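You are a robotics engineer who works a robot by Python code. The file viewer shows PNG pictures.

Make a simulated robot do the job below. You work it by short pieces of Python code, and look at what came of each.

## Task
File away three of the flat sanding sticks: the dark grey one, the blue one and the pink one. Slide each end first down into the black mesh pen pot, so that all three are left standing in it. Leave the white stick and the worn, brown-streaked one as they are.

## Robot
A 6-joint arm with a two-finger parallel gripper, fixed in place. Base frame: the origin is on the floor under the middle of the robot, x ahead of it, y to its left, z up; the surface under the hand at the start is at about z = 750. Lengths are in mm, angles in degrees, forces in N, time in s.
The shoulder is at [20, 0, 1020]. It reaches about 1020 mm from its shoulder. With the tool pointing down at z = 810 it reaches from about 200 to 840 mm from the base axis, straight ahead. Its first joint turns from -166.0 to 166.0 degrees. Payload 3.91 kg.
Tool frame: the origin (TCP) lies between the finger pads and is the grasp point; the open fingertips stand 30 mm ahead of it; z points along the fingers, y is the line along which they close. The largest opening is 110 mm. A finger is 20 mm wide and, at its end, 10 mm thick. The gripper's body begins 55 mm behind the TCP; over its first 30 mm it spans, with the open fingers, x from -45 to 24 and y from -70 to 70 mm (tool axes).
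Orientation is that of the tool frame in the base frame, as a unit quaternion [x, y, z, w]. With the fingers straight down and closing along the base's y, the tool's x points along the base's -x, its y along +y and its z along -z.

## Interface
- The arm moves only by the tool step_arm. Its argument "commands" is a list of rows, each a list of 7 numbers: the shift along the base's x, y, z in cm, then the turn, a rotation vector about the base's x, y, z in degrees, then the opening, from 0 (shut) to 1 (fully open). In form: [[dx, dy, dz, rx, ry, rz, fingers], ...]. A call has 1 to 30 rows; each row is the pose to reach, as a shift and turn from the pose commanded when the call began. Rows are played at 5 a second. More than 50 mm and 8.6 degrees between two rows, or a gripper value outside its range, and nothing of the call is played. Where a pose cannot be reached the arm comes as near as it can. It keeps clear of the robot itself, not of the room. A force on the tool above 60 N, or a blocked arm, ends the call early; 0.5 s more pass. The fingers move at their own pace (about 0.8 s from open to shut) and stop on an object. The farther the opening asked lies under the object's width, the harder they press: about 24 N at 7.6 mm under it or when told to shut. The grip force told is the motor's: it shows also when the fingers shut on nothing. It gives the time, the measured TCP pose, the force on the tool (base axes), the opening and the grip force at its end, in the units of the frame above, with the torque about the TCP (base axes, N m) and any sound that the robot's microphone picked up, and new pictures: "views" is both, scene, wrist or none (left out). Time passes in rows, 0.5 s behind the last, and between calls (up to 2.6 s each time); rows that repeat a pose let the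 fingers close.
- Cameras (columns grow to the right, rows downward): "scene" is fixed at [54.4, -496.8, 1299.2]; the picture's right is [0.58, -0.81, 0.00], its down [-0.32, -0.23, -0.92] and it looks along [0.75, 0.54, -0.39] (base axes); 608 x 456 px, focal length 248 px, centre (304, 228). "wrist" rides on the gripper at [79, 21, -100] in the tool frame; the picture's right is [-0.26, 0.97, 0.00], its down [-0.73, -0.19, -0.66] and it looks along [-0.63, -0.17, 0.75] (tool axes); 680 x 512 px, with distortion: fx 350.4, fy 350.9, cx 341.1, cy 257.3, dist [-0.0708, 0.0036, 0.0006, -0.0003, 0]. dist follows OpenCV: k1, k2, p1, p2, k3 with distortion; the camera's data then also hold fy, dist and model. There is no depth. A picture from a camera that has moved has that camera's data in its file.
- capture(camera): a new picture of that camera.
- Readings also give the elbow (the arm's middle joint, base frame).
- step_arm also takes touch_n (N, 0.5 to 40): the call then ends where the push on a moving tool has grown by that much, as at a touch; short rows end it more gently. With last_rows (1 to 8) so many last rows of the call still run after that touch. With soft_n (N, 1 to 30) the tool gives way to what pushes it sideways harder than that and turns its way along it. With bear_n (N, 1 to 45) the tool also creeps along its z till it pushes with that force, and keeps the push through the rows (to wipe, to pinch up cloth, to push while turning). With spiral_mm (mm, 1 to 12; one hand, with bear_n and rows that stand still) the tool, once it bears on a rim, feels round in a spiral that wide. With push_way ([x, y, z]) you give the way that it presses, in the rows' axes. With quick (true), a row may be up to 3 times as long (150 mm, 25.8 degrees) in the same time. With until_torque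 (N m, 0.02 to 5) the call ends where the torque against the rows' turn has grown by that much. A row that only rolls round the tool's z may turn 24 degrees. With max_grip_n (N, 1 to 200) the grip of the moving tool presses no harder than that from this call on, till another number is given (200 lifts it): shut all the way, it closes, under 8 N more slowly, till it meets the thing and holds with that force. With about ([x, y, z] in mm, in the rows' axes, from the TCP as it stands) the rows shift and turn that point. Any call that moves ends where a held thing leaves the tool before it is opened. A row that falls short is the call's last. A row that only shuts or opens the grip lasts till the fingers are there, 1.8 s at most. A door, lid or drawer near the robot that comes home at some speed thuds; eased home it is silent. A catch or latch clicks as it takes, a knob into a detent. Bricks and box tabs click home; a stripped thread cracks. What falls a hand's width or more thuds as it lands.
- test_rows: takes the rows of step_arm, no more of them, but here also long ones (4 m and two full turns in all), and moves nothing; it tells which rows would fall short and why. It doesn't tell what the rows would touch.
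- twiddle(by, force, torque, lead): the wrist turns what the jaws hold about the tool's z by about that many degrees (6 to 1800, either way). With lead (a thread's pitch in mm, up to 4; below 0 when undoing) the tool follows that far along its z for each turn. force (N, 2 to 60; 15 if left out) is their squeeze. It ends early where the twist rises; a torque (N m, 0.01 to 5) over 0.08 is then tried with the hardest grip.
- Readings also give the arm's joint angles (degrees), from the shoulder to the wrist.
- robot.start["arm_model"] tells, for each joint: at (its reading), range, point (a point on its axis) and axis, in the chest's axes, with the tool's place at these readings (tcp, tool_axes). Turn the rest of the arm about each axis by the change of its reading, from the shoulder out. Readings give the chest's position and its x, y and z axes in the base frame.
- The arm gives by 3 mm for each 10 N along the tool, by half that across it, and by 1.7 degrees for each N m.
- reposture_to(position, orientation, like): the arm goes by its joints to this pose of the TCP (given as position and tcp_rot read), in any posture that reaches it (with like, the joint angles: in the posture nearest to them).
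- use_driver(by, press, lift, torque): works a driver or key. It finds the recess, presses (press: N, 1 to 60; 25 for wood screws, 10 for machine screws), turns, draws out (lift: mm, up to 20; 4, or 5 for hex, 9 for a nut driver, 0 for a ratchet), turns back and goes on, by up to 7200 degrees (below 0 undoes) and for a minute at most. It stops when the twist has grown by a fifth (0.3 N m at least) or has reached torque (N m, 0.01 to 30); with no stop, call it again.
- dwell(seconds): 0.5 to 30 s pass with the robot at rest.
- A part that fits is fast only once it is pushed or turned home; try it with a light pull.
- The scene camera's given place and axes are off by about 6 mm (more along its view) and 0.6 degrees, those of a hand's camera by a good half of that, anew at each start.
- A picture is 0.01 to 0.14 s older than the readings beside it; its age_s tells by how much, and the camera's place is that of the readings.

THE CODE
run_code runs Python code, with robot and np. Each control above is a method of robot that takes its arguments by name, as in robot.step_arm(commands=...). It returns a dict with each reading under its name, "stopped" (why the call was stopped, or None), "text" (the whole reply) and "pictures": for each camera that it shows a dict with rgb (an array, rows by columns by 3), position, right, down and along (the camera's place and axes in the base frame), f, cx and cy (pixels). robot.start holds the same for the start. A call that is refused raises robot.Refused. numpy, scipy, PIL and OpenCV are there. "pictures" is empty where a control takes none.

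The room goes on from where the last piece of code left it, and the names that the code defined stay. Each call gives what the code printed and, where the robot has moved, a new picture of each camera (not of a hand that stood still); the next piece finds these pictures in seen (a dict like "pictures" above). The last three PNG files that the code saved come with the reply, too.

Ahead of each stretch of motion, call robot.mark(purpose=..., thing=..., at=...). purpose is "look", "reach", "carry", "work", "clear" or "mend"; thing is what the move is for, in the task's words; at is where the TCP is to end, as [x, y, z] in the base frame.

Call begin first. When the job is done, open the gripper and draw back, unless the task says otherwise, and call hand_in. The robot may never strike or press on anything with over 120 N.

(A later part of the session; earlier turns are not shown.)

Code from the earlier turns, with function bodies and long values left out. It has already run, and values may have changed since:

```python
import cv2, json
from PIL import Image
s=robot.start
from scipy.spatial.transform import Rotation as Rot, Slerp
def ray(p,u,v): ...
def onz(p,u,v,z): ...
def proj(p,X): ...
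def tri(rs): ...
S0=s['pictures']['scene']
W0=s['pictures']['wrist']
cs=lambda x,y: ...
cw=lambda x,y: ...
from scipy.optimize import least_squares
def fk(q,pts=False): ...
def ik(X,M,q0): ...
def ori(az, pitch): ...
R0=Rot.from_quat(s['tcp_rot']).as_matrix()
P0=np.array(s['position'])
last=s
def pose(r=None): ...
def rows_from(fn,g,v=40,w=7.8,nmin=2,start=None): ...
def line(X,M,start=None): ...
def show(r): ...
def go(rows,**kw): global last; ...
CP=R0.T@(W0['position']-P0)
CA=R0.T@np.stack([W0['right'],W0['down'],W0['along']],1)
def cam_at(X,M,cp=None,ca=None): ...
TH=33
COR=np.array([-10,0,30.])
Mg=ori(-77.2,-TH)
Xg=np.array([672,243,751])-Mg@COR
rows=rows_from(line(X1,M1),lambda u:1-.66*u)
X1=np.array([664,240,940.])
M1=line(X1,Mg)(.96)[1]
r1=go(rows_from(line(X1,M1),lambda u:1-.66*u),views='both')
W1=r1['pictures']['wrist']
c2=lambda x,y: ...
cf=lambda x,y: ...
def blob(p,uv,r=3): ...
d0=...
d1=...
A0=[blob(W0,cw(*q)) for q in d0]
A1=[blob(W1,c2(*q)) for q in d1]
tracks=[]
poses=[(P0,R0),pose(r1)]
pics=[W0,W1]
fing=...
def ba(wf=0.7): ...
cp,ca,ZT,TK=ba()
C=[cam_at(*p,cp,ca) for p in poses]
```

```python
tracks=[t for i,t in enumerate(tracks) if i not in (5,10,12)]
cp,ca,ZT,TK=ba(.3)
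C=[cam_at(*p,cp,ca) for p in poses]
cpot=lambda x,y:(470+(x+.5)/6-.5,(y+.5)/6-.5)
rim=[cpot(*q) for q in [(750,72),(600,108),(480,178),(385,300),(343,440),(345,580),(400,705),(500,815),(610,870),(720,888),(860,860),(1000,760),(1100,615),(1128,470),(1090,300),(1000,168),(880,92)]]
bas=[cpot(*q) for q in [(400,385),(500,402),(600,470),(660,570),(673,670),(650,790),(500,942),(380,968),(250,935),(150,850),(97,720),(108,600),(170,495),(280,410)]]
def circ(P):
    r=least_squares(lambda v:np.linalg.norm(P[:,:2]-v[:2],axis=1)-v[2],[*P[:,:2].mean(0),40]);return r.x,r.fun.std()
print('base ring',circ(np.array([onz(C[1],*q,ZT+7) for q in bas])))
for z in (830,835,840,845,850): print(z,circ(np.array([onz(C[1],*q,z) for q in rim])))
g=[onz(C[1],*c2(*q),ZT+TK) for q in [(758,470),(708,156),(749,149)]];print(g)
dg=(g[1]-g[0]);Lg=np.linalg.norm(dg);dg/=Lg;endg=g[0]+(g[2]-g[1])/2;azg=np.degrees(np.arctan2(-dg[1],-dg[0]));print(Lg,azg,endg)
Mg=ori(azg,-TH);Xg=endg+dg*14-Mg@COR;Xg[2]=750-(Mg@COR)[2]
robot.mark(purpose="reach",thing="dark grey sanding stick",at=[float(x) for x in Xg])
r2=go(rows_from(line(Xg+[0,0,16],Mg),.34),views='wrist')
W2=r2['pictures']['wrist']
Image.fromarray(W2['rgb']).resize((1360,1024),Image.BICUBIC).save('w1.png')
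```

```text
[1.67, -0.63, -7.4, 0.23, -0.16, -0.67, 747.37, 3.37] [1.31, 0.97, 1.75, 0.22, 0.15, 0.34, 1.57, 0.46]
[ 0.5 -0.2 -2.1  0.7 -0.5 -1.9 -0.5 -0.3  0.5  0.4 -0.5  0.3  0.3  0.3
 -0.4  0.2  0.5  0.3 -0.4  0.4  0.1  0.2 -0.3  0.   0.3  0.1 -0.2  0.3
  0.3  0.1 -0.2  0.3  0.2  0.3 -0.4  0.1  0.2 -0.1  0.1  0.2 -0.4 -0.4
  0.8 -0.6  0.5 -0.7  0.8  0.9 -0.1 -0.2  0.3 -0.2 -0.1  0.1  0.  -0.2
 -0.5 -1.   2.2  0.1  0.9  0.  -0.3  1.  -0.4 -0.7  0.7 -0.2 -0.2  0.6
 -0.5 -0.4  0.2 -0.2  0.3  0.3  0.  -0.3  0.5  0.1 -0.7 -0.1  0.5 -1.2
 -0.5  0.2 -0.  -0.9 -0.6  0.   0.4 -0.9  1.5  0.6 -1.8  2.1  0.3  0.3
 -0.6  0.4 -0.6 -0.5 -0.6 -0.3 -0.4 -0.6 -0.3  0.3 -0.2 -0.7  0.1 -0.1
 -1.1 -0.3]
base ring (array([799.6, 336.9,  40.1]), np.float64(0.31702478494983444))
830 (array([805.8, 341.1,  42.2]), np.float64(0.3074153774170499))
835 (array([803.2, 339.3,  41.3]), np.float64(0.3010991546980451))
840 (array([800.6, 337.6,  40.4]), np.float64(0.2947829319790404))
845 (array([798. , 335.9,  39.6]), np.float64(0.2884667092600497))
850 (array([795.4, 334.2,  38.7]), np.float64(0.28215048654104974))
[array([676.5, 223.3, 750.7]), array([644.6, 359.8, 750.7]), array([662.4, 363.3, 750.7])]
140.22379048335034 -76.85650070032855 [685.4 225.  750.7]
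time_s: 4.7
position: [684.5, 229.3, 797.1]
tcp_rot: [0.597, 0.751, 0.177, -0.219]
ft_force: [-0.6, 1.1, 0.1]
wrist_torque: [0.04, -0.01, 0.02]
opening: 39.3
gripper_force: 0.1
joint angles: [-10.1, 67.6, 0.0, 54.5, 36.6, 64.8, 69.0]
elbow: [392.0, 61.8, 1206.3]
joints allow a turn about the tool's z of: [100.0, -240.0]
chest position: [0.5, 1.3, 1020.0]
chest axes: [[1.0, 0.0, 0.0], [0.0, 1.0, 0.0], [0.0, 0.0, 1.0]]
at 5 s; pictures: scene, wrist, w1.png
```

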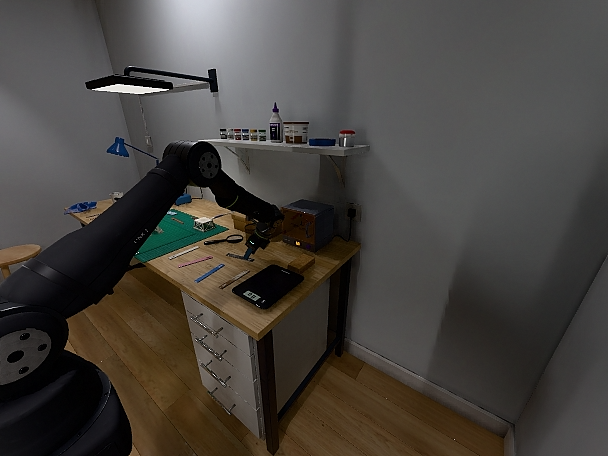

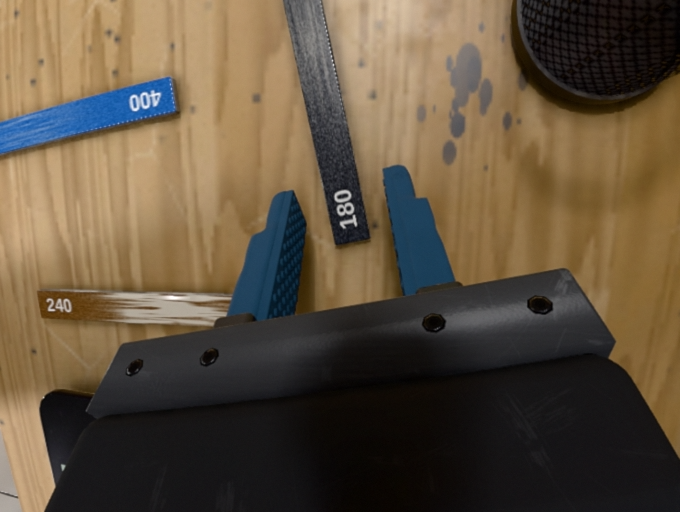

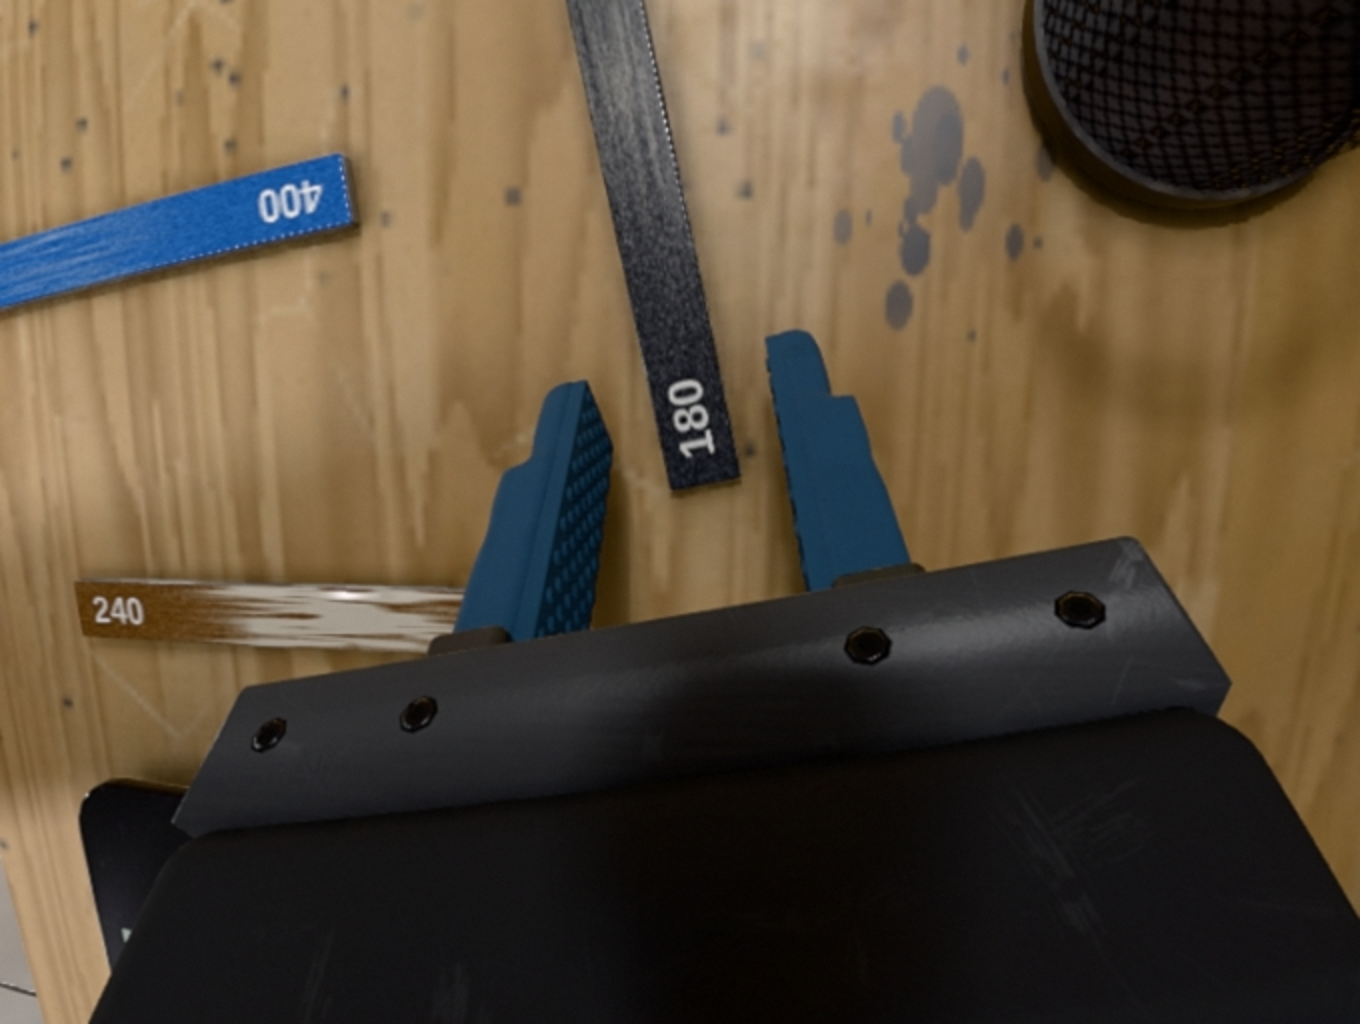

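```python
poses.append(pose(r2));pics.append(W2)
C=[cam_at(*p,cp,ca) for p in poses]
A2=[blob(W2,c2(*q),4) for q in [(33,26),(218,66),(234,77),(82,124),(66,163),(230,146),(513,196),(345,92),(722,127),(745,189)]]
for k,o in tracks:
    if k=='t':
        q=proj(C[2],onz(C[1],*o[1],ZT))[0];e=[np.linalg.norm(q-a) for a in A2];j=int(np.argmin(e))
        if e[j]<4:o[2]=A2[j];print(q,A2[j])
tracks.append(('t',{1:np.array(c2(890,371.5)),2:np.array(c2(899,304))}))
tracks.append(('t',{1:blob(W1,c2(955,341)),2:np.array(c2(1015,241))}))
st=[o for k,o in tracks if k=='s']
st[2][2]=np.array(c2(343,154));st[3][2]=np.array(c2(351,223));st[6][2]=np.array(c2(671,489))
for wf in (.001,.4):
    cp,ca,ZT,TK=ba(wf)
    C=[cam_at(*p,cp,ca) for p in poses]
    g=np.array([onz(C[2],*c2(*q),ZT+TK) for q in [(671,489),(738,477),(567,0),(643,0)]]);print(g)
    endg=g[:2].mean(0);dg=g[2:].mean(0)-endg;dg/=np.linalg.norm(dg);azg=np.degrees(np.arctan2(-dg[1],-dg[0]));print(endg,azg,np.linalg.norm(g[0]-g[1]))
    P,R=pose();print('corner',P+R@COR,'y axis',R[:,1].round(4).tolist())
    print('base ring',circ(np.array([onz(C[1],*q,ZT+7) for q in bas])))
    for z in (840,845): print(z,circ(np.array([onz(C[1],*q,z) for q in rim])))
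```

```text
[14.9  9.9] [15.9 13. ]
[32.2 78.3] [32.8 81.4]
[39.3 58.4] [40.5 61.6]
[107.8  28.4] [108.5  32.1]
[115.   68.3] [114.9  72.3]
[2.98, 4.7, -5.6, 0.13, -0.64, 0.29, 744.62, 3.91] [1.83, 2.32, 5.77, 0.21, 0.1, 0.3, 5.78, 0.4]
[ 0.9  1.3 -1.6  0.4 -1.8  0.8 -1.1 -0.   0.4  0.2 -0.3  0.3  0.3  0.2
 -0.3  0.2  0.4  0.2 -0.3  0.4  0.1  0.5 -0.5 -0.   0.6  0.4 -0.  -0.
 -0.8  0.9  0.5  0.  -0.3  0.1  0.1  0.6  0.5  0.6 -0.1 -0.1 -1.1  0.7
  0.1  0.1 -0.2 -0.  -0.4 -0.4  0.7 -0.6  0.8 -0.7  0.8  0.6 -0.1  0.8
 -0.2 -0.3  0.1  0.   0.5 -0.6  0.  -0.2  0.4  0.1 -0.3 -1.2  2.6  0.5
 -0.4 -0.3  0.4 -0.1 -0.6 -0.5  0.5 -0.5 -0.3  0.8 -0.8 -0.6  0.2  0.
 -0.1  0.5  0.1 -0.5  0.  -0.3 -0.2  0.3  1.2 -0.4 -1.1  0.1  0.3 -1.9
 -0.8  0.4 -0.3 -1.4 -0.9 -0.1  0.1  0.5  1.3 -3.3  1.3  0.6 -1.7  1.9
  0.1  0.1 -0.2  0.1  0.7  1.7 -1.3 -2.9  1.3  1.3 -2.4 -2.2 -0.   0.
 -0.   0.  -0.   0.  -0.   0.  -0.   0.  -0.   0.  -0.   0. ]
[[678.6 222.3 748.5]
 [696.3 225.7 748.5]
 [652.8 345.4 748.5]
 [672.2 343.8 748.5]]
[687.5 224.  748.5] -78.30801934845343 17.980516092898558
corner [682.9 236.9 766.5] y axis [0.9745, 0.2243, 0.0044]
base ring (array([804. , 335.4,  40.1]), np.float64(0.35163079962533766))
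840 (array([804.1, 336.1,  40. ]), np.float64(0.2645880788466584))
845 (array([801.5, 334.5,  39.1]), np.float64(0.258900148785222))
[5.23, 1.57, -10.38, 0.17, -0.7, 0.03, 750.24, 4.18] [0.71, 0.64, 1.04, 0.16, 0.07, 0.18, 1.01, 0.39]
[ 1.5  0.4 -3.   0.5 -2.   0.1  0.   0.1  0.5  0.3 -0.4  0.4  0.3  0.3
 -0.4  0.2  0.5  0.2 -0.4  0.5  0.1  0.5 -0.6  0.   0.5  0.6  0.1  0.2
 -1.2  0.5  0.5  0.  -0.1  0.2 -0.2  0.5  0.5  0.6  0.1  0.1 -1.3  0.5
  0.1  0.1 -0.1  0.  -0.4 -0.5  0.9 -0.5  0.8 -0.9  0.9  0.8  0.1  0.6
 -0.2 -0.5  0.2  0.2  0.8 -0.7  0.1 -0.4  0.8  0.3 -0.3 -1.5  3.1  0.7
 -0.2 -0.5  0.6  0.2 -0.4 -0.2  0.3 -0.4 -0.1  1.1 -1.  -0.5  0.2 -0.
 -0.1  0.6  0.1 -0.7  0.1 -0.4 -0.2  0.4  1.3 -0.5 -1.1  0.1  0.3 -1.9
 -0.8  0.4 -0.3 -1.4 -0.9 -0.4  0.1  0.5  2.2 -2.9  1.3  0.5 -1.6  2.
  0.2  0.1 -0.1  0.2  0.3  1.6 -0.6 -2.8  0.9  1.2 -1.6 -2.1 -3.  -0.3
 -2.8 -0.6  0.3  0.1  0.4  0.6 -0.3 -0.3  0.1  0.  -2.6  0.2]
[[676.3 220.8 754.4]
 [693.9 224.3 754.4]
 [650.1 343.2 754.4]
 [669.4 341.7 754.4]]
[685.1 222.5 754.4] -78.0753270187006 17.907347898732386
corner [682.9 236.9 766.5] y axis [0.9745, 0.2243, 0.0044]
base ring (array([801.4, 334.2,  40.1]), np.float64(0.3553797059896371))
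840 (array([804.1, 336.8,  40.9]), np.float64(0.27040012433604965))
845 (array([801.5, 335.2,  40. ]), np.float64(0.26471452165200055))
at 5 s; pictures: none, as the robot has not moved
```

```python
Mg=ori(-77.8,-TH);endg=np.array([685.3,223.5,750]);Xg=endg+dg*14-Mg@COR
P,R=pose();rv=np.degrees(Rot.from_matrix(Mg@R.T).as_rotvec())
zs=[3,7,10,12]+list(np.arange(13.2,27,1.2));rows=[]
for i,z in enumerate(zs):
    f=min(1,z/10);rows.append([float(x) for x in (*((Xg-P)[:2]*f/10),-z/10,*(rv*f),.27)])
r3=go(rows,touch_n=2.5,views='wrist')
P,R=pose();print(P+R@COR)
```

```text
time_s: 7.2
position: [685.0, 231.0, 779.9]
tcp_rot: [0.6, 0.748, 0.178, -0.222]
ft_force: [-0.1, 0.0, -0.1]
wrist_torque: [-0.01, -0.01, -0.03]
opening: 29.9
gripper_force: 0.2
joint angles: [-10.0, 69.1, 0.0, 54.2, 37.4, 63.9, 68.4]
elbow: [393.7, 68.3, 1198.0]
joints allow a turn about the tool's z of: [100.0, -240.0]
chest position: [0.5, 1.3, 1020.0]
chest axes: [[1.0, 0.0, 0.0], [0.0, 1.0, 0.0], [0.0, 0.0, 1.0]]
stopped in row 10: the force on the tool changed by as much as was asked; the commanded pose now lies on the row's line, as far along as the tool got
[683.3 238.8 749.3]
at 7 s; pictures: scene, wrist
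```

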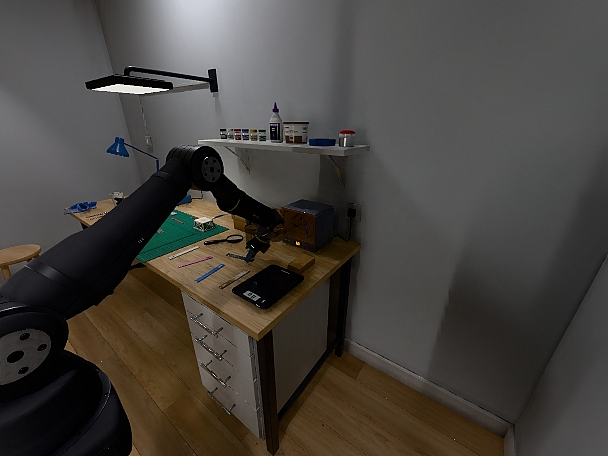

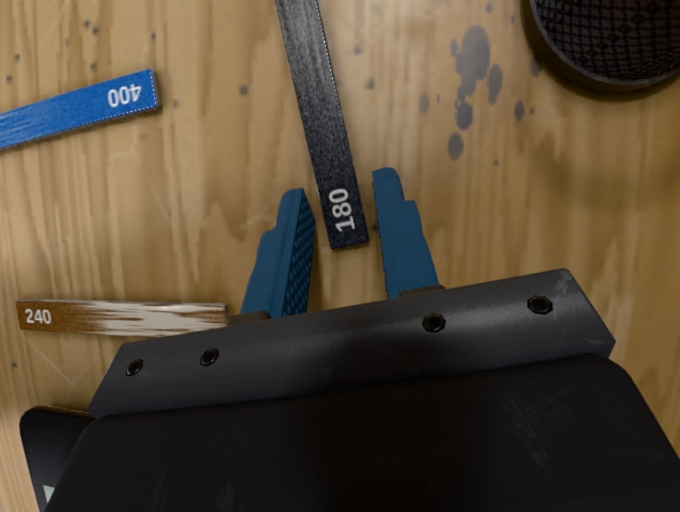

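```python
r4=go([[0,0,0,0,0,0,0]],max_grip_n=14,views='wrist')
P,R=pose();print(P+R@COR)
W4=r4['pictures']['wrist']
Image.fromarray(np.clip((W4['rgb'][130:330,240:440]/255.)**.6*255,0,255).astype(np.uint8)).resize((1000,1000),Image.BICUBIC).save('g.png')
```

```text
time_s: 8.1
position: [684.2, 231.6, 780.0]
tcp_rot: [0.6, 0.748, 0.178, -0.222]
ft_force: [-0.4, -0.3, 0.1]
mean force: [0.26, 0.07, 0.13]
wrist_torque: [0.03, 0.02, 0.0]
opening: 18.3
gripper_force: 13.9
joint angles: [-10.1, 69.1, 0.0, 54.3, 37.4, 63.8, 68.4]
elbow: [393.1, 66.2, 1200.6]
joints allow a turn about the tool's z of: [100.0, -240.0]
chest position: [0.5, 1.3, 1020.0]
chest axes: [[1.0, 0.0, 0.0], [0.0, 1.0, 0.0], [0.0, 0.0, 1.0]]
[682.5 239.4 749.4]
at 8 s; pictures: scene, wrist, g.png
```

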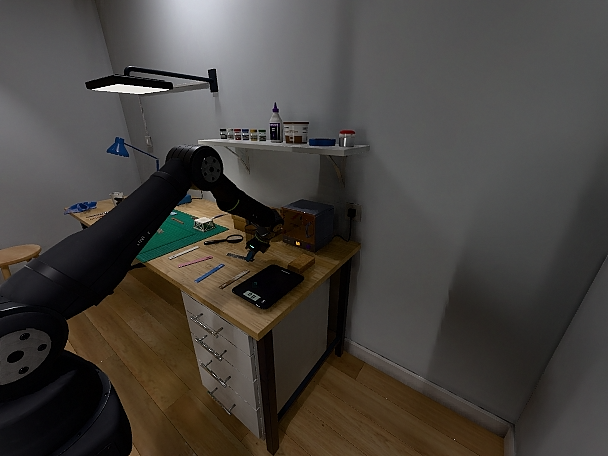

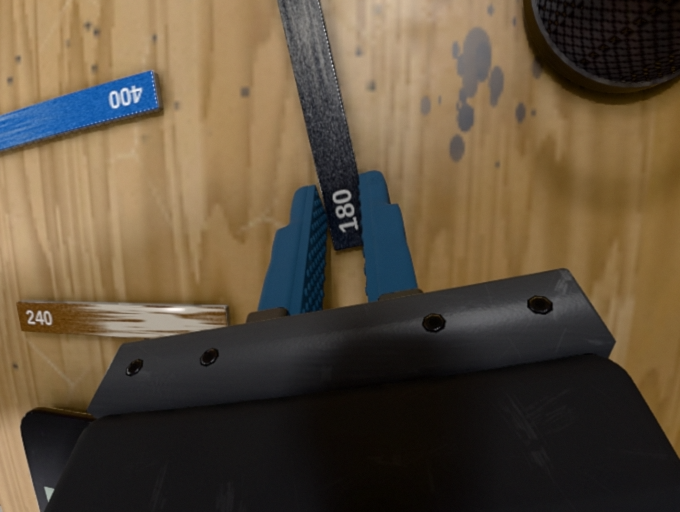

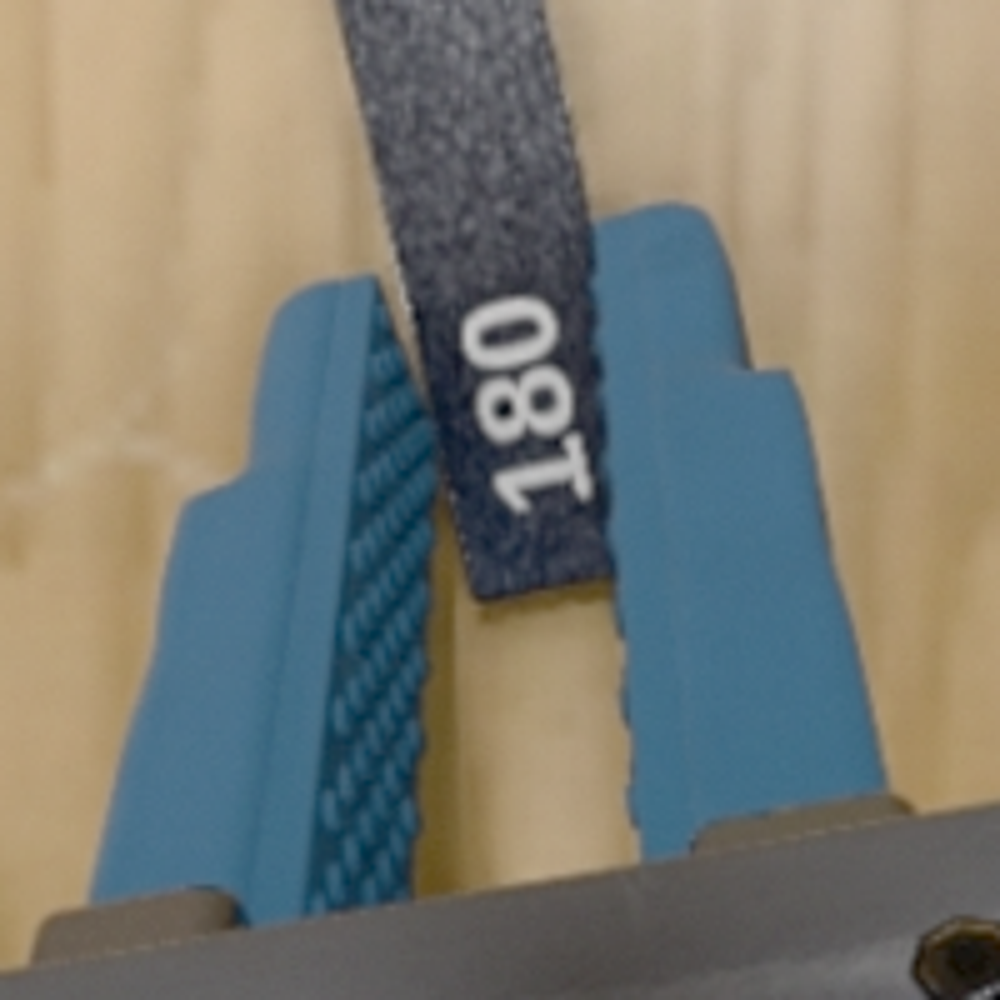

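```python
POT=np.array([801.5,335.]);ZR=844;ZTAB=749.3
th=np.radians(TH);DT=np.array([np.cos(th),0,np.sin(th)]);NT=np.array([np.sin(th),0,-np.cos(th)])
GP=COR+2*NT;TIP=GP+123*DT
AZ=15;H=np.array([np.cos(np.radians(AZ)),np.sin(np.radians(AZ)),0]);TT=np.array([-H[1],H[0],0])
def ss(u,a,b):
    x=np.clip((u-a)/(b-a),0,1);return x*x*(3-2*x)
def bez(pts,u):
    p=[np.array(q,float) for q in pts]
    while len(p)>1:p=[a+(b-a)*u for a,b in zip(p,p[1:])]
    return p[0]
def carry_fn(az0,sb,al,tip=TIP):
    P,R=pose();G0=P+R@GP;Me=ori(AZ,90-TH-al)
    G1=np.r_[POT,ZR+22]+H*sb-Me@(tip-GP)
    E=Rot.from_matrix(R@ori(az0,-TH).T).as_rotvec()
    D=G1-G0
    def fn(u):
        k=ss(u,.04,1);k2=ss(u,.08,1)
        M=Rot.from_rotvec(E*(1-k)).as_matrix()@ori(az0+(AZ-az0)*k,-TH+(90-al)*k2)
        G=bez([G0,G0+[0,0,D[2]*.55],G1-D*[.55,.55,0],G1],u)
        return G-M@GP,M
    return fn
def check(rows,held=True):
    P,R=pose();q=np.array(last['joint angles'])
    for r in rows:
        X=P+np.array(r[:3])*10;M=Rot.from_rotvec(np.radians(r[3:6])).as_matrix()@R;q,e=ik(X,M,q)
        pts=np.array([X+M@(GP+DT*l) for l in (np.linspace(-16,123,15) if held else [0])]+[X+M@CP])
        d=np.hypot(np.maximum(0,np.linalg.norm(pts[:,:2]-POT,axis=1)-42),np.maximum(0,pts[:,2]-ZR))
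        print(X,'tip',pts[-2],'pot %.0f cam %.0f'%(d[:-1].min(),d[-1]),q)
    print(robot.test_rows(commands=rows)['text'])
fn=carry_fn(-77.6,8,14);rows=rows_from(fn,0,v=35,w=7.5);check(rows)
```

```text
[684.3 231.7 788.7] tip [655.9 359.5 760.2] pot 95 cam 115 [-10.   68.3   0.   54.6  37.2  64.2  68.7]
[686.  232.8 814.3] tip [655.9 360.2 785.7] pot 94 cam 131 [-10.1  66.4   0.   54.2  36.4  66.4  69.7]
[691.1 237.5 847.4] tip [651.2 360.7 813.1] pot 93 cam 151 [-11.   65.1   0.   50.6  32.1  71.5  70.7]
[696.5 243.5 871.5] tip [645.3 359.4 827.7] pot 91 cam 167 [-12.6  64.8   0.   46.1  26.5  76.2  70.7]
[701.4 249.5 889.4] tip [640.7 356.4 835.8] pot 88 cam 180 [-14.2  64.8   0.   42.2  21.3  79.7  69.5]
[705.8 255.4 904.2] tip [637.5 351.9 841. ] pot 86 cam 191 [-15.9  64.9   0.   39.   16.3  82.3  67.5]
[710.  261.1 917.1] tip [636.2 346.3 844.5] pot 85 cam 200 [-17.5  64.8   0.   36.6  11.6  83.7  64.7]
[714.  266.6 928.4] tip [636.8 339.8 846.9] pot 85 cam 209 [-19.   64.4   0.   35.3   7.   84.   61.5]
[718.  271.9 938.6] tip [639.6 333.  848.6] pot 86 cam 216 [-20.5  63.7   0.   35.    2.7  83.   58. ]
[722.1 276.9 947.8] tip [644.7 326.  850. ] pot 86 cam 223 [-21.8  62.6   0.   35.7  -1.3  80.8  54.3]
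[726.4 281.8 956.2] tip [652.1 319.3 851.1] pot 84 cam 227 [-23.   61.2   0.   37.3  -4.9  77.5  50.7]
[731.  286.4 963.8] tip [661.9 313.4 852.2] pot 81 cam 231 [-24.   59.6   0.   39.5  -8.2  73.2  47.1]
[736.2 290.9 970.8] tip [674.1 308.5 853.4] pot 76 cam 232 [-24.7  58.    0.   42.2 -11.   68.   43.6]
[742.3 295.4 977.2] tip [688.6 305.2 854.8] pot 69 cam 232 [-25.3  56.4   0.   45.  -13.4  62.2  40.1]
[749.4 300.1 983.1] tip [705.4 303.8 856.5] pot 58 cam 230 [-25.5  55.    0.   47.7 -15.2  55.9  36.5]
[758.1 305.3 988.4] tip [724.8 304.9 858.6] pot 43 cam 225 [-25.5  54.    0.   50.1 -16.2  49.2  32.6]
[769.3 311.6 993.2] tip [747.2 309.2 861.1] pot 25 cam 218 [-25.2  53.5   0.   51.6 -16.2  42.5  27.9]
[785.7 320.9 997.6] tip [774.9 318.7 864. ] pot 20 cam 206 [-24.7  54.2   0.   51.3 -14.3  36.2  21.8]
[806.1 333.5 999.8] tip [801.8 332.4 865.9] pot 22 cam 193 [-24.5  56.7   0.   47.3 -11.8  34.2  16.9]
[ 813.   338.1 1000. ] tip [809.2 337.1 866. ] pot 22 cam 190 [-24.6  57.9   0.   45.  -11.4  35.   16.4]
every row is in reach
at 8 s; pictures: scene, wrist
```

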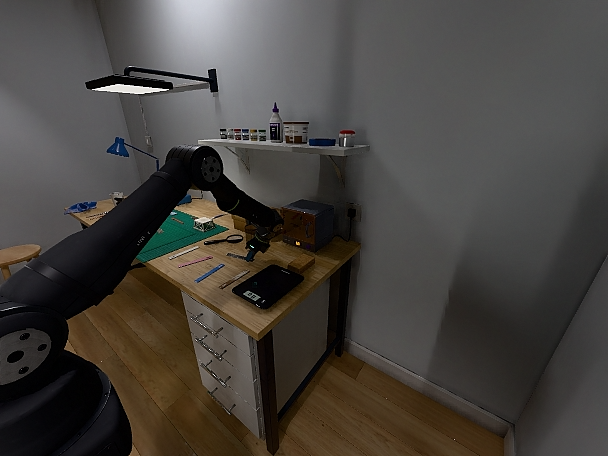

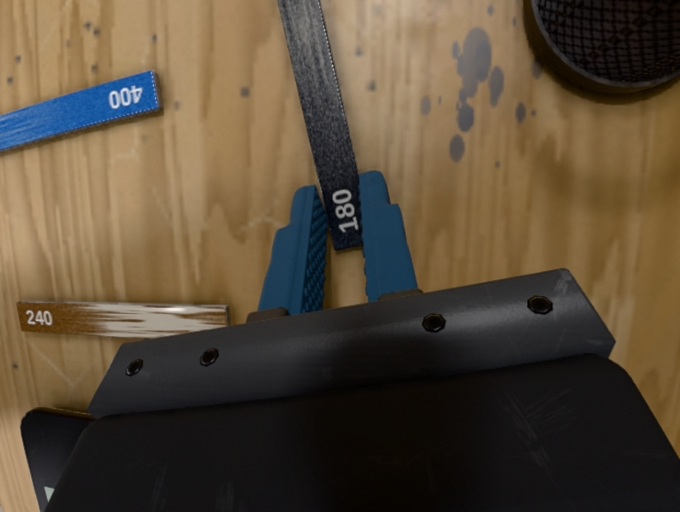

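```python
def carry_fn(az0,sb,al,tip=TIP,t=0,zc=22):
    P,R=pose();G0=P+R@GP;Me=ori(AZ,90-TH-al)
    G1=np.r_[POT,ZR+zc]+H*sb+TT*t-Me@(tip-GP)
    E=Rot.from_matrix(R@ori(az0,-TH).T).as_rotvec()
    D=G1-G0
    def fn(u):
        k=ss(u,.04,1);k2=ss(u,.08,1)
        M=Rot.from_rotvec(E*(1-k)).as_matrix()@ori(az0+(AZ-az0)*k,-TH+(90-al)*k2)
        G=bez([G0,G0+[0,0,D[2]*.8],G1-D*[.45,.45,0]+[0,0,6],G1],u)
        return G-M@GP,M
    return fn
fn=carry_fn(-77.6,8,14);rows=rows_from(fn,0,v=35,w=7.5)
robot.mark(purpose="carry",thing="dark grey sanding stick",at=[float(x) for x in fn(1)[0]-[0,0,112]])
r5=go(rows,views='both')
def overlay(r,name,segs,scale=2):
    P,R=pose(r);c=cam_at(P,R,cp,ca)
    im=cv2.resize(np.clip((r['pictures']['wrist']['rgb']/255.)**.7*255,0,255).astype(np.uint8),None,fx=scale,fy=scale,interpolation=cv2.INTER_CUBIC)
    for sg in segs: cv2.polylines(im,[((proj(c,sg)+.5)*scale-.5).round().astype(np.int32)],False,(0,255,0),1)
    Image.fromarray(im[:700]).save(name+'w.png')
    if 'scene' in r['pictures']:
        p=r['pictures']['scene'];im=cv2.resize(np.clip((p['rgb'][170:270,205:305]/255.)**.6*255,0,255).astype(np.uint8),None,fx=10,fy=10,interpolation=cv2.INTER_CUBIC)
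        for sg in segs: cv2.polylines(im,[((proj(p,sg)-[205,170]+.5)*10-.5).round().astype(np.int32)],False,(0,255,0),1)
        Image.fromarray(im).save(name+'s.png')
def ring(z,r=40): a=np.linspace(0,2*np.pi,40);return np.c_[POT[0]+r*np.cos(a),POT[1]+r*np.sin(a),np.full(40,z)]
def stick_seg(r=None):
    P,R=pose(r);return np.array([P+R@(GP+DT*l+[0,y,0]) for l,y in [(-16,9),(50,9),(123,9),(123,-9),(50,-9),(-16,-9),(-16,9)]])
overlay(r5,'o',[stick_seg(),ring(ZR)])
```

```text
time_s: 12.7
position: [814.3, 336.4, 1002.2]
tcp_rot: [-0.121, 0.922, 0.047, 0.364]
ft_force: [0.6, 0.6, -0.4]
wrist_torque: [-0.01, -0.01, -0.02]
opening: 18.3
gripper_force: 13.8
joint angles: [-24.5, 58.0, 0.0, 44.7, -11.1, 35.2, 16.0]
elbow: [326.7, 140.2, 1270.1]
joints allow a turn about the tool's z of: [150.0, -190.0]
chest position: [0.5, 1.3, 1020.0]
chest axes: [[1.0, 0.0, 0.0], [0.0, 1.0, 0.0], [0.0, 0.0, 1.0]]
at 13 s; pictures: scene, wrist, ow.png, os.png
```

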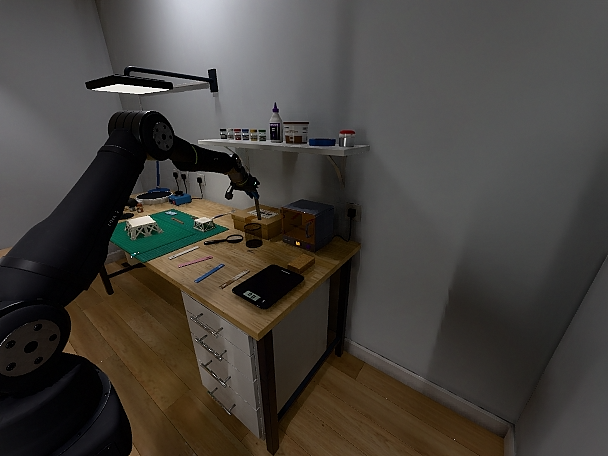

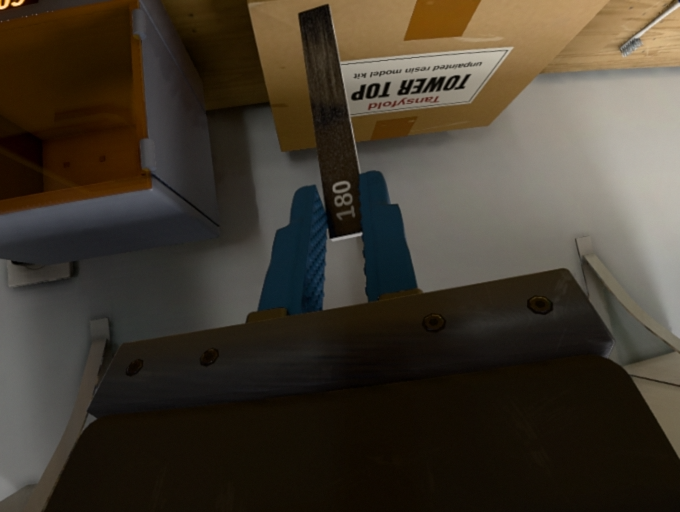

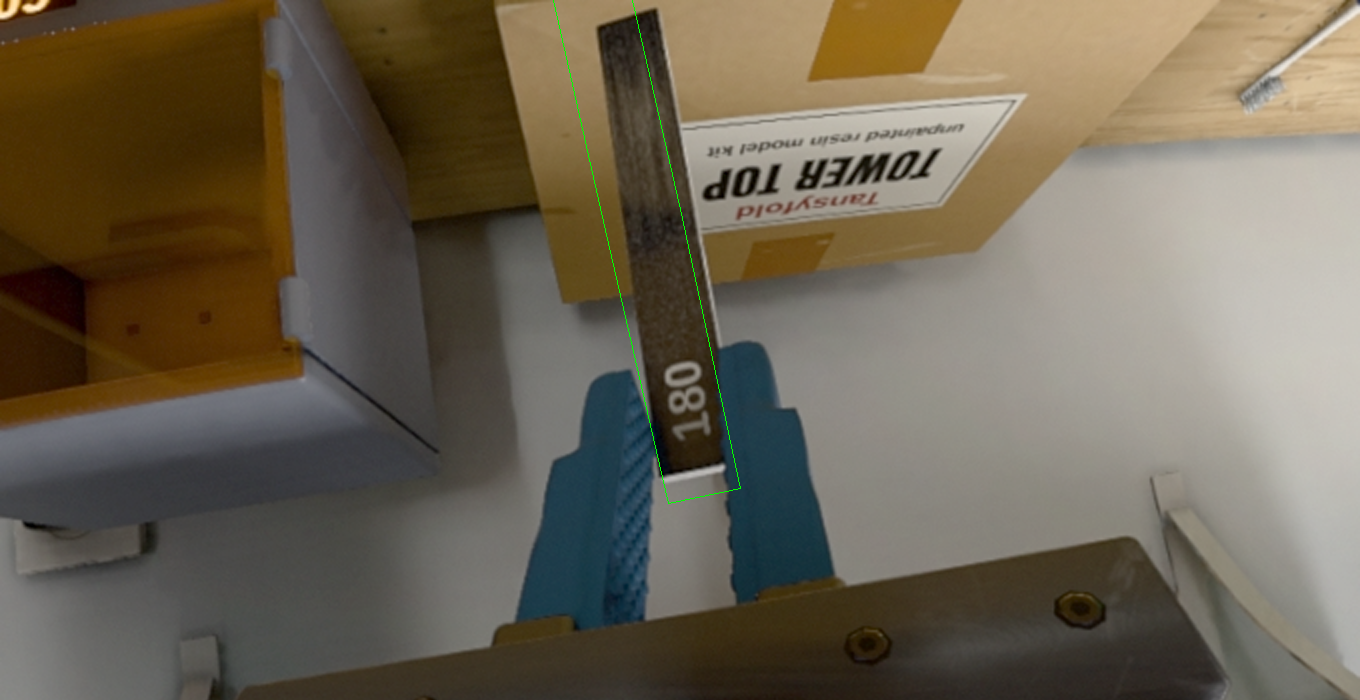

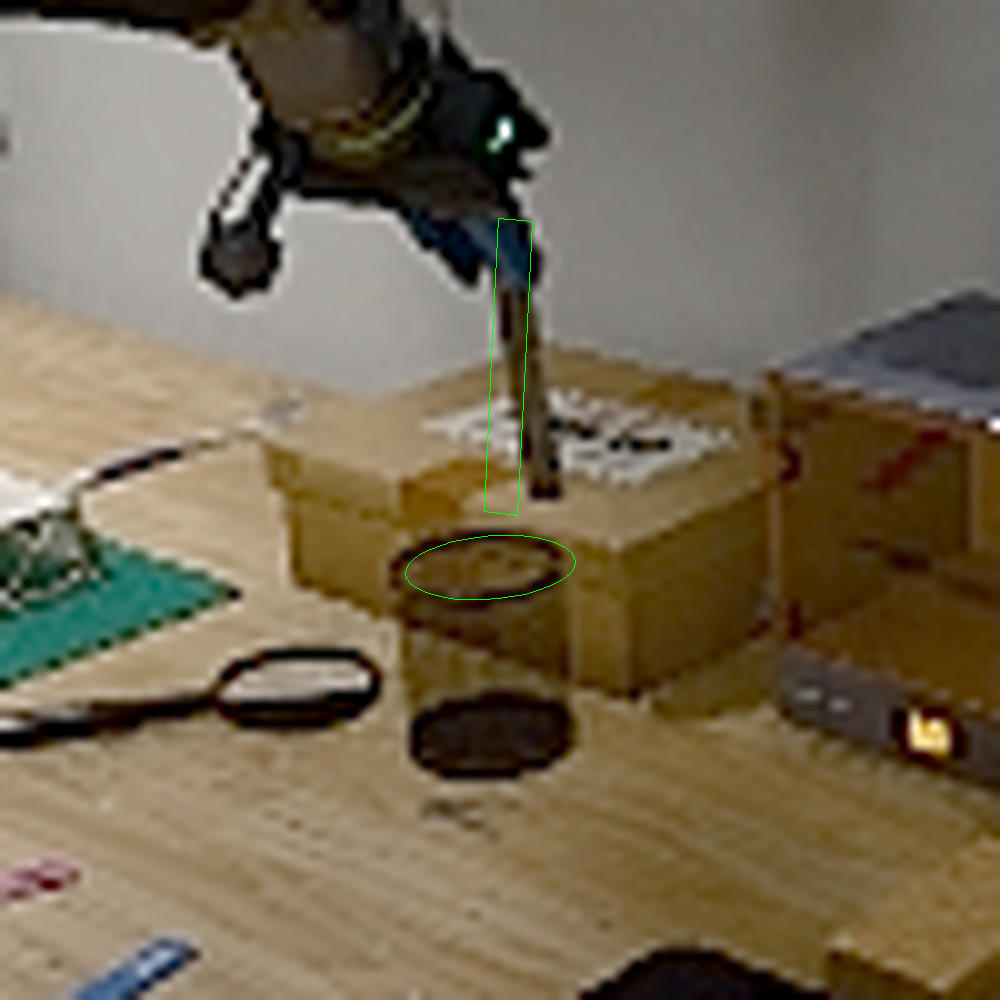

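```python
SOFF=np.array([-0.9,-0.1])
def stick_dirs(dr):
    a=np.radians(TH+dr);return np.array([np.cos(a),0,np.sin(a)]),np.array([np.sin(a),0,-np.cos(a)])
def fit_stick(r,tipL,tipR,topL,sc=None,L=139.5):
    c=cam_at(np.zeros(3),np.eye(3),cp,ca);P,R=pose(r)
    def pts(v):
        d,n=stick_dirs(v[0]);o=GP+n*v[2]
        return o+d*v[1]+[0,v[3],0],o+d*(v[1]-L)+[0,v[4],0],n
    def res(v):
        t,u,n=pts(v)
        o=[proj(c,t+2*n+[0,-9,0])[0]-tipL,proj(c,t+2*n+[0,9,0])[0]-tipR,proj(c,u+2*n+[0,-9,0])[0]-topL,[v[2]/1,v[3]/3,v[4]/1]]
        if sc is not None:o.append((proj(r['pictures']['scene'],P+R@t)[0]+SOFF-sc)*2)
        return np.concatenate(o)
    f=least_squares(res,[15,123,0,0,0]);print(f.x,f.fun);t,u,n=pts(f.x)
    T=P+R@t;U=P+R@u;print('tip',T,'s,t',(T-np.r_[POT,0])@H,(T-np.r_[POT,0])@TT,'lean',np.degrees(np.arctan2((U-T)@H,(U-T)[2])))
    return t,u,f.x
csx=lambda x,y:np.array([205+(x+.5)/10-.5,170+(y+.5)/10-.5])
fit_stick(r5,c2(598,30),c2(657,8),c2(663,474))
tip_t,top_t,fx=fit_stick(r5,c2(598,30),c2(657,8),c2(663,474),csx(546,498))
```

```text
[ 22.3 129.6  -0.2   2.1   1.1] [ 0.  -0.8 -0.2  0.8 -0.5  0.1 -0.2  0.7  1.1]
tip [857.2 349.8 859.4] s,t 57.67182818032387 -0.08878334201444524 lean -8.368948640940104
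[ 22.3 129.7  -0.4   2.1   1.1] [-0.1 -0.8 -0.3  0.9 -0.6 -0.1 -0.4  0.7  1.1 -1.  -0.7]
tip [857.4 349.8 859.3] s,t 57.81478430863022 -0.1693125650931096 lean -8.364382154373738
at 13 s; pictures: none, as the robot has not moved
```

```python
def insert_fn(tip_t,dr,sb,al,zend=755,t=0,s_in=None,zup=4):
    P,R=pose();T0=P+R@tip_t;Me=ori(AZ,90-TH-dr-al);sl=Slerp([0,1],Rot.from_matrix([R,Me]))
    s_in=sb if s_in is None else s_in
    T1=np.r_[POT,zend]+H*sb+TT*t;A=np.r_[POT,T0[2]+zup]+H*s_in+TT*t
    def fn(u):
        M=sl(u).as_matrix();T=bez([T0,A,A-[0,0,zup+8],T1],u);return T-M@tip_t,M
    return fn
def check2(rows,tip_t,top_t):
    P,R=pose();q=np.array(last['joint angles']);c=np.r_[POT,0]
    for r in rows:
        X=P+np.array(r[:3])*10;M=Rot.from_rotvec(np.radians(r[3:6])).as_matrix()@R;q,e=ik(X,M,q)
        T=X+M@tip_t;U=X+M@top_t;K=T+(U-T)*max(0,(ZR-T[2])/(U[2]-T[2]))
        print(X,'tip s,t,z',np.array([(T-c)@H,(T-c)@TT,T[2]]),'at rim %.1f top %.1f'%((K-c)@H,(U-c)@H),q)
    print(robot.test_rows(commands=rows)['text'])
fn=insert_fn(tip_t,fx[0],7,12,s_in=5);rows=rows_from(fn,0,v=20,w=5);check2(rows,tip_t,top_t)
```

```text
[ 809.7  335.2 1003.4] tip s,t,z [ 50.7  -0.1 859.8] at rim 50.7 top 32.7 [-24.5  57.3   0.   45.3 -10.9  36.2  15.9]
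[ 798.4  332.2 1004.9] tip s,t,z [ 30.1  -0.1 858.9] at rim 30.1 top 20.6 [-24.5  56.5   0.   45.4  -9.3  40.3  14.6]
[794.5 331.1 996.7] tip s,t,z [ 13.8  -0.  848.5] at rim 13.8 top 15.9 [-24.4  58.    0.   42.3  -7.3  46.5  12.8]
[798.5 332.2 978.5] tip s,t,z [  7.9  -0.  829.1] at rim 9.2 top 19.4 [-24.2  61.2   0.   37.8  -5.9  51.5  11.6]
[803.3 333.4 960.1] tip s,t,z [  6.6  -0.  810.4] at rim 10.8 top 24.0 [-24.   64.2   0.   34.1  -5.1  54.5  11. ]
[808.  334.6 941.7] tip s,t,z [  6.4  -0.  791.8] at rim 14.7 top 28.3 [-23.9  67.1   0.   30.8  -4.6  56.8  10.5]
[812.2 335.8 923.1] tip s,t,z [  6.6  -0.  773.3] at rim 19.9 top 32.4 [-23.8  69.9   0.   27.7  -4.2  58.7  10.2]
[815.1 336.5 909.2] tip s,t,z [  6.9  -0.  759.5] at rim 24.4 top 35.1 [-23.7  72.    0.   25.3  -3.9  59.9  10. ]
[816.  336.8 904.6] tip s,t,z [  7.  -0. 755.] at rim 25.9 top 36.0 [-23.7  72.6   0.   24.6  -3.8  60.3   9.9]
every row is in reach
at 13 s; pictures: scene, wrist
```

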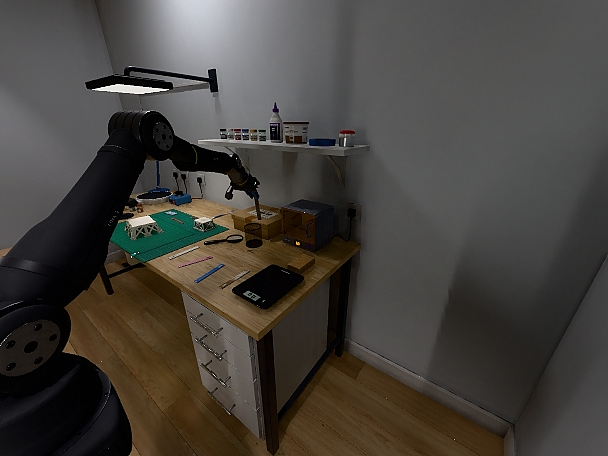

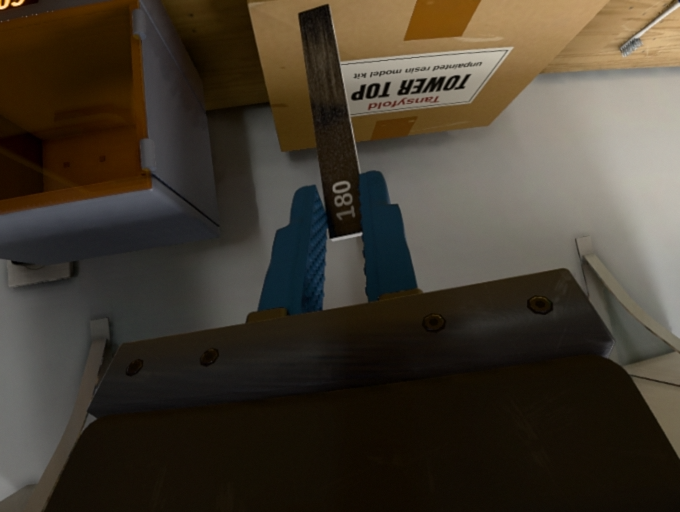

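```python
robot.mark(purpose="carry",thing="dark grey sanding stick",at=[float(x) for x in fn(1)[0]])
r6=go(rows,views='both')
def seg2(tip_t,top_t,r=None):
    P,R=pose(r);return np.array([P+R@(top_t+(tip_t-top_t)*l+[0,y,0]) for l,y in [(0,9),(.5,9),(1,9),(1,-9),(.5,-9),(0,-9),(0,9)]])
overlay(r6,'o',[seg2(tip_t,top_t),ring(ZR)])
```

```text
time_s: 14.9
position: [814.4, 338.5, 902.9]
tcp_rot: [-0.128, 0.972, 0.028, 0.195]
ft_force: [-0.4, 0.4, 2.8]
wrist_torque: [-0.02, 0.04, 0.0]
opening: 18.3
gripper_force: 13.9
joint angles: [-23.8, 72.8, 0.0, 24.6, -3.5, 60.1, 9.9]
elbow: [379.6, 158.0, 1171.3]
joints allow a turn about the tool's z of: [160.0, -180.0]
chest position: [0.4, 1.3, 1020.0]
chest axes: [[1.0, 0.0, 0.0001], [0.0, 1.0, 0.0], [-0.0001, 0.0, 1.0]]
at 15 s; pictures: scene, wrist, ow.png, os.png
```

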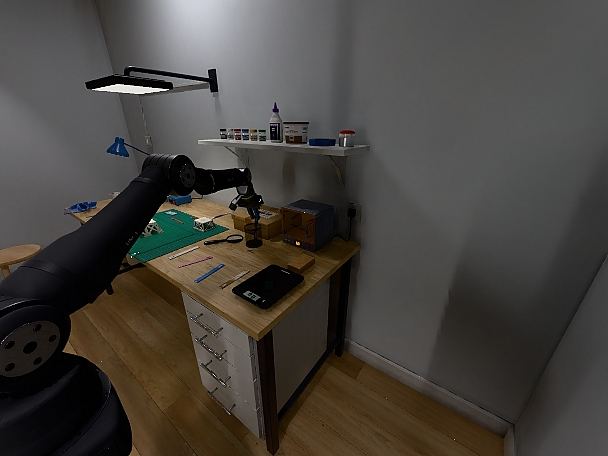

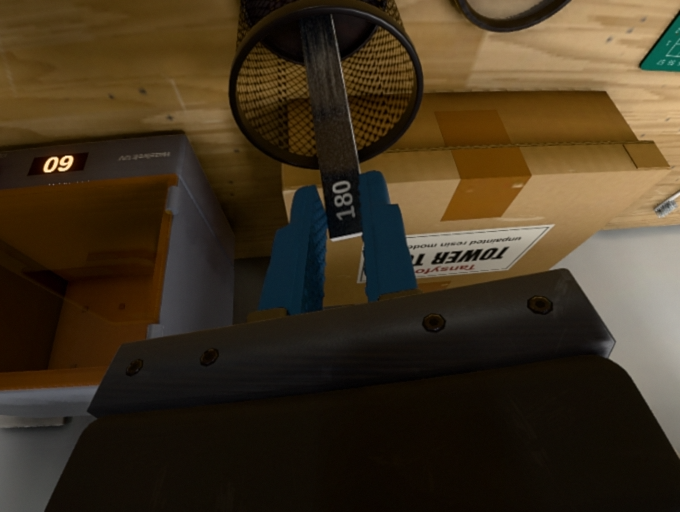

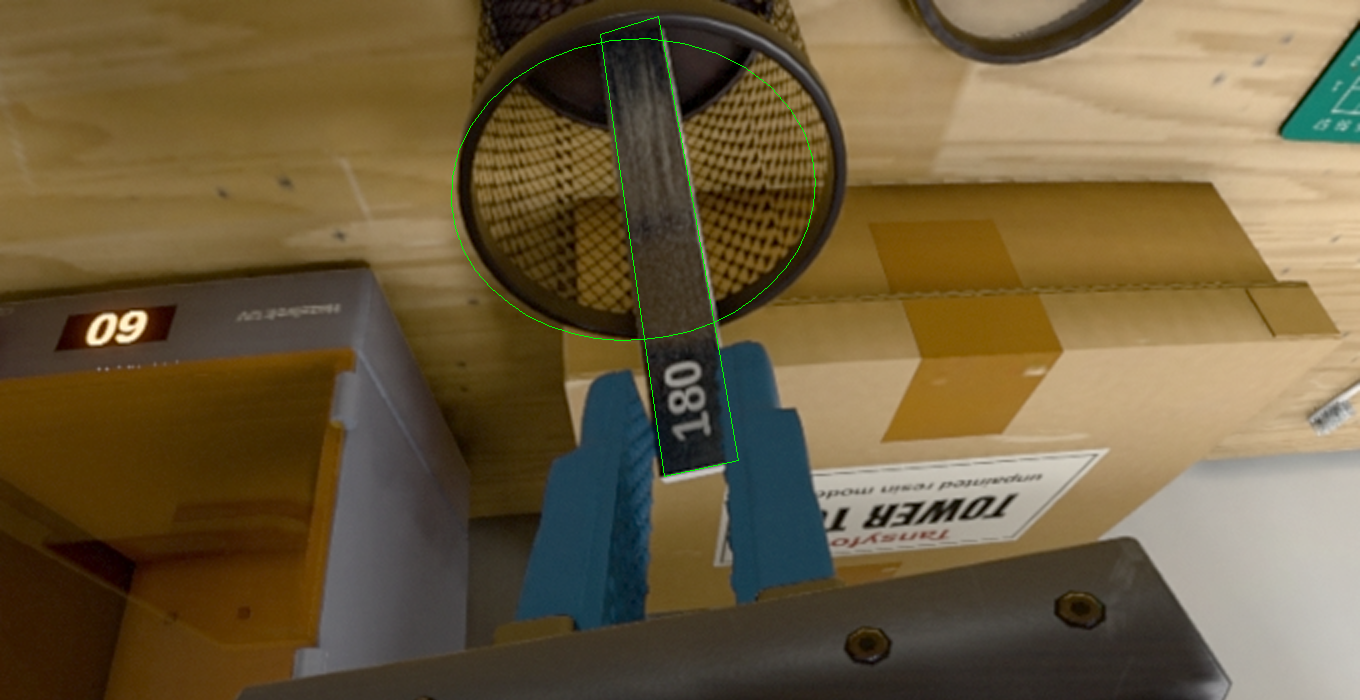

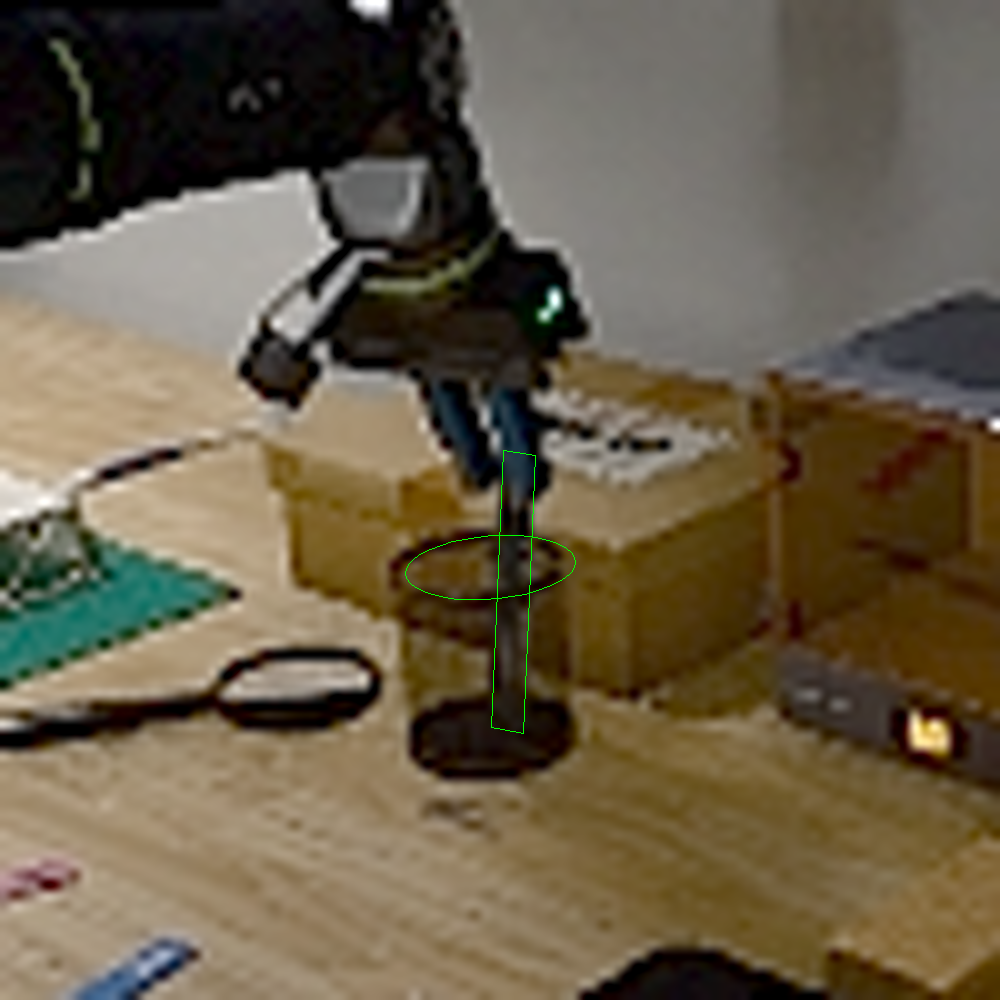

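```python
robot.mark(purpose="clear",thing="dark grey sanding stick",at=[float(x) for x in pose()[0]])
r7=go([[0,0,0,0,0,0,.29]],views='both')
rim6=[c2(*q) for q in [(466,180),(478,115),(520,62),(580,28),(660,16),(740,30),(805,78),(838,150),(832,215),(790,280),(740,313),(610,332),(540,305),(485,250)]]
C6=cam_at(*pose(r6),cp,ca)
for z in (840,844,848,852): print(z,circ(np.array([onz(C6,*q,z) for q in rim6])),circ(np.array([onz(C[1],*q,z) for q in rim])))
overlay(r7,'o',[])
for i,cc in ((0,[cw(*q) for q in [(386,287),(430,264),(557,567),(519,580)]]),(1,[c2(*q) for q in [(307,340),(302,302),(574,266),(577,307)]]),(2,[c2(343,154),c2(351,223)])):
    print(np.array([onz(C[i],*q,753.3) for q in cc]))
```

```text
time_s: 15.7
position: [814.3, 338.5, 902.8]
tcp_rot: [-0.128, 0.972, 0.028, 0.195]
ft_force: [-0.2, 0.2, 0.4]
mean force: [0.43, 0.33, 0.53]
wrist_torque: [-0.01, 0.0, -0.02]
opening: 32.1
gripper_force: 0.0
joint angles: [-23.8, 72.7, 0.0, 24.7, -3.6, 60.1, 9.9]
elbow: [379.6, 158.0, 1171.3]
joints allow a turn about the tool's z of: [160.0, -180.0]
chest position: [0.5, 1.3, 1020.0]
chest axes: [[1.0, 0.0, 0.0], [0.0, 1.0, 0.0], [0.0, 0.0, 1.0]]
840 (array([801.9, 339.7,  42.1]), np.float64(0.506962746707674)) (array([804.1, 336.8,  40.9]), np.float64(0.27040012433604965))
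844 (array([798.6, 339.4,  40.9]), np.float64(0.49158167702023337)) (array([802.1, 335.5,  40.2]), np.float64(0.2658516421888111))
848 (array([795.3, 339.1,  39.6]), np.float64(0.47620060733280384)) (array([800. , 334.2,  39.5]), np.float64(0.2613031600415703))
852 (array([791.9, 338.8,  38.3]), np.float64(0.4608195376453819)) (array([797.9, 332.9,  38.8]), np.float64(0.2567546778943319))
[[451.7 273.6 753.3]
 [448.1 292.1 753.3]
 [588.1 309.8 753.3]
 [590.2 291.6 753.3]]
[[450.3 273.4 753.3]
 [448.1 291.9 753.3]
 [587.1 310.4 753.3]
 [589.  292.1 753.3]]
[[586.6 310.2 753.3]
 [588.1 292.  753.3]]
at 16 s; pictures: scene, wrist, ow.png, os.png
```

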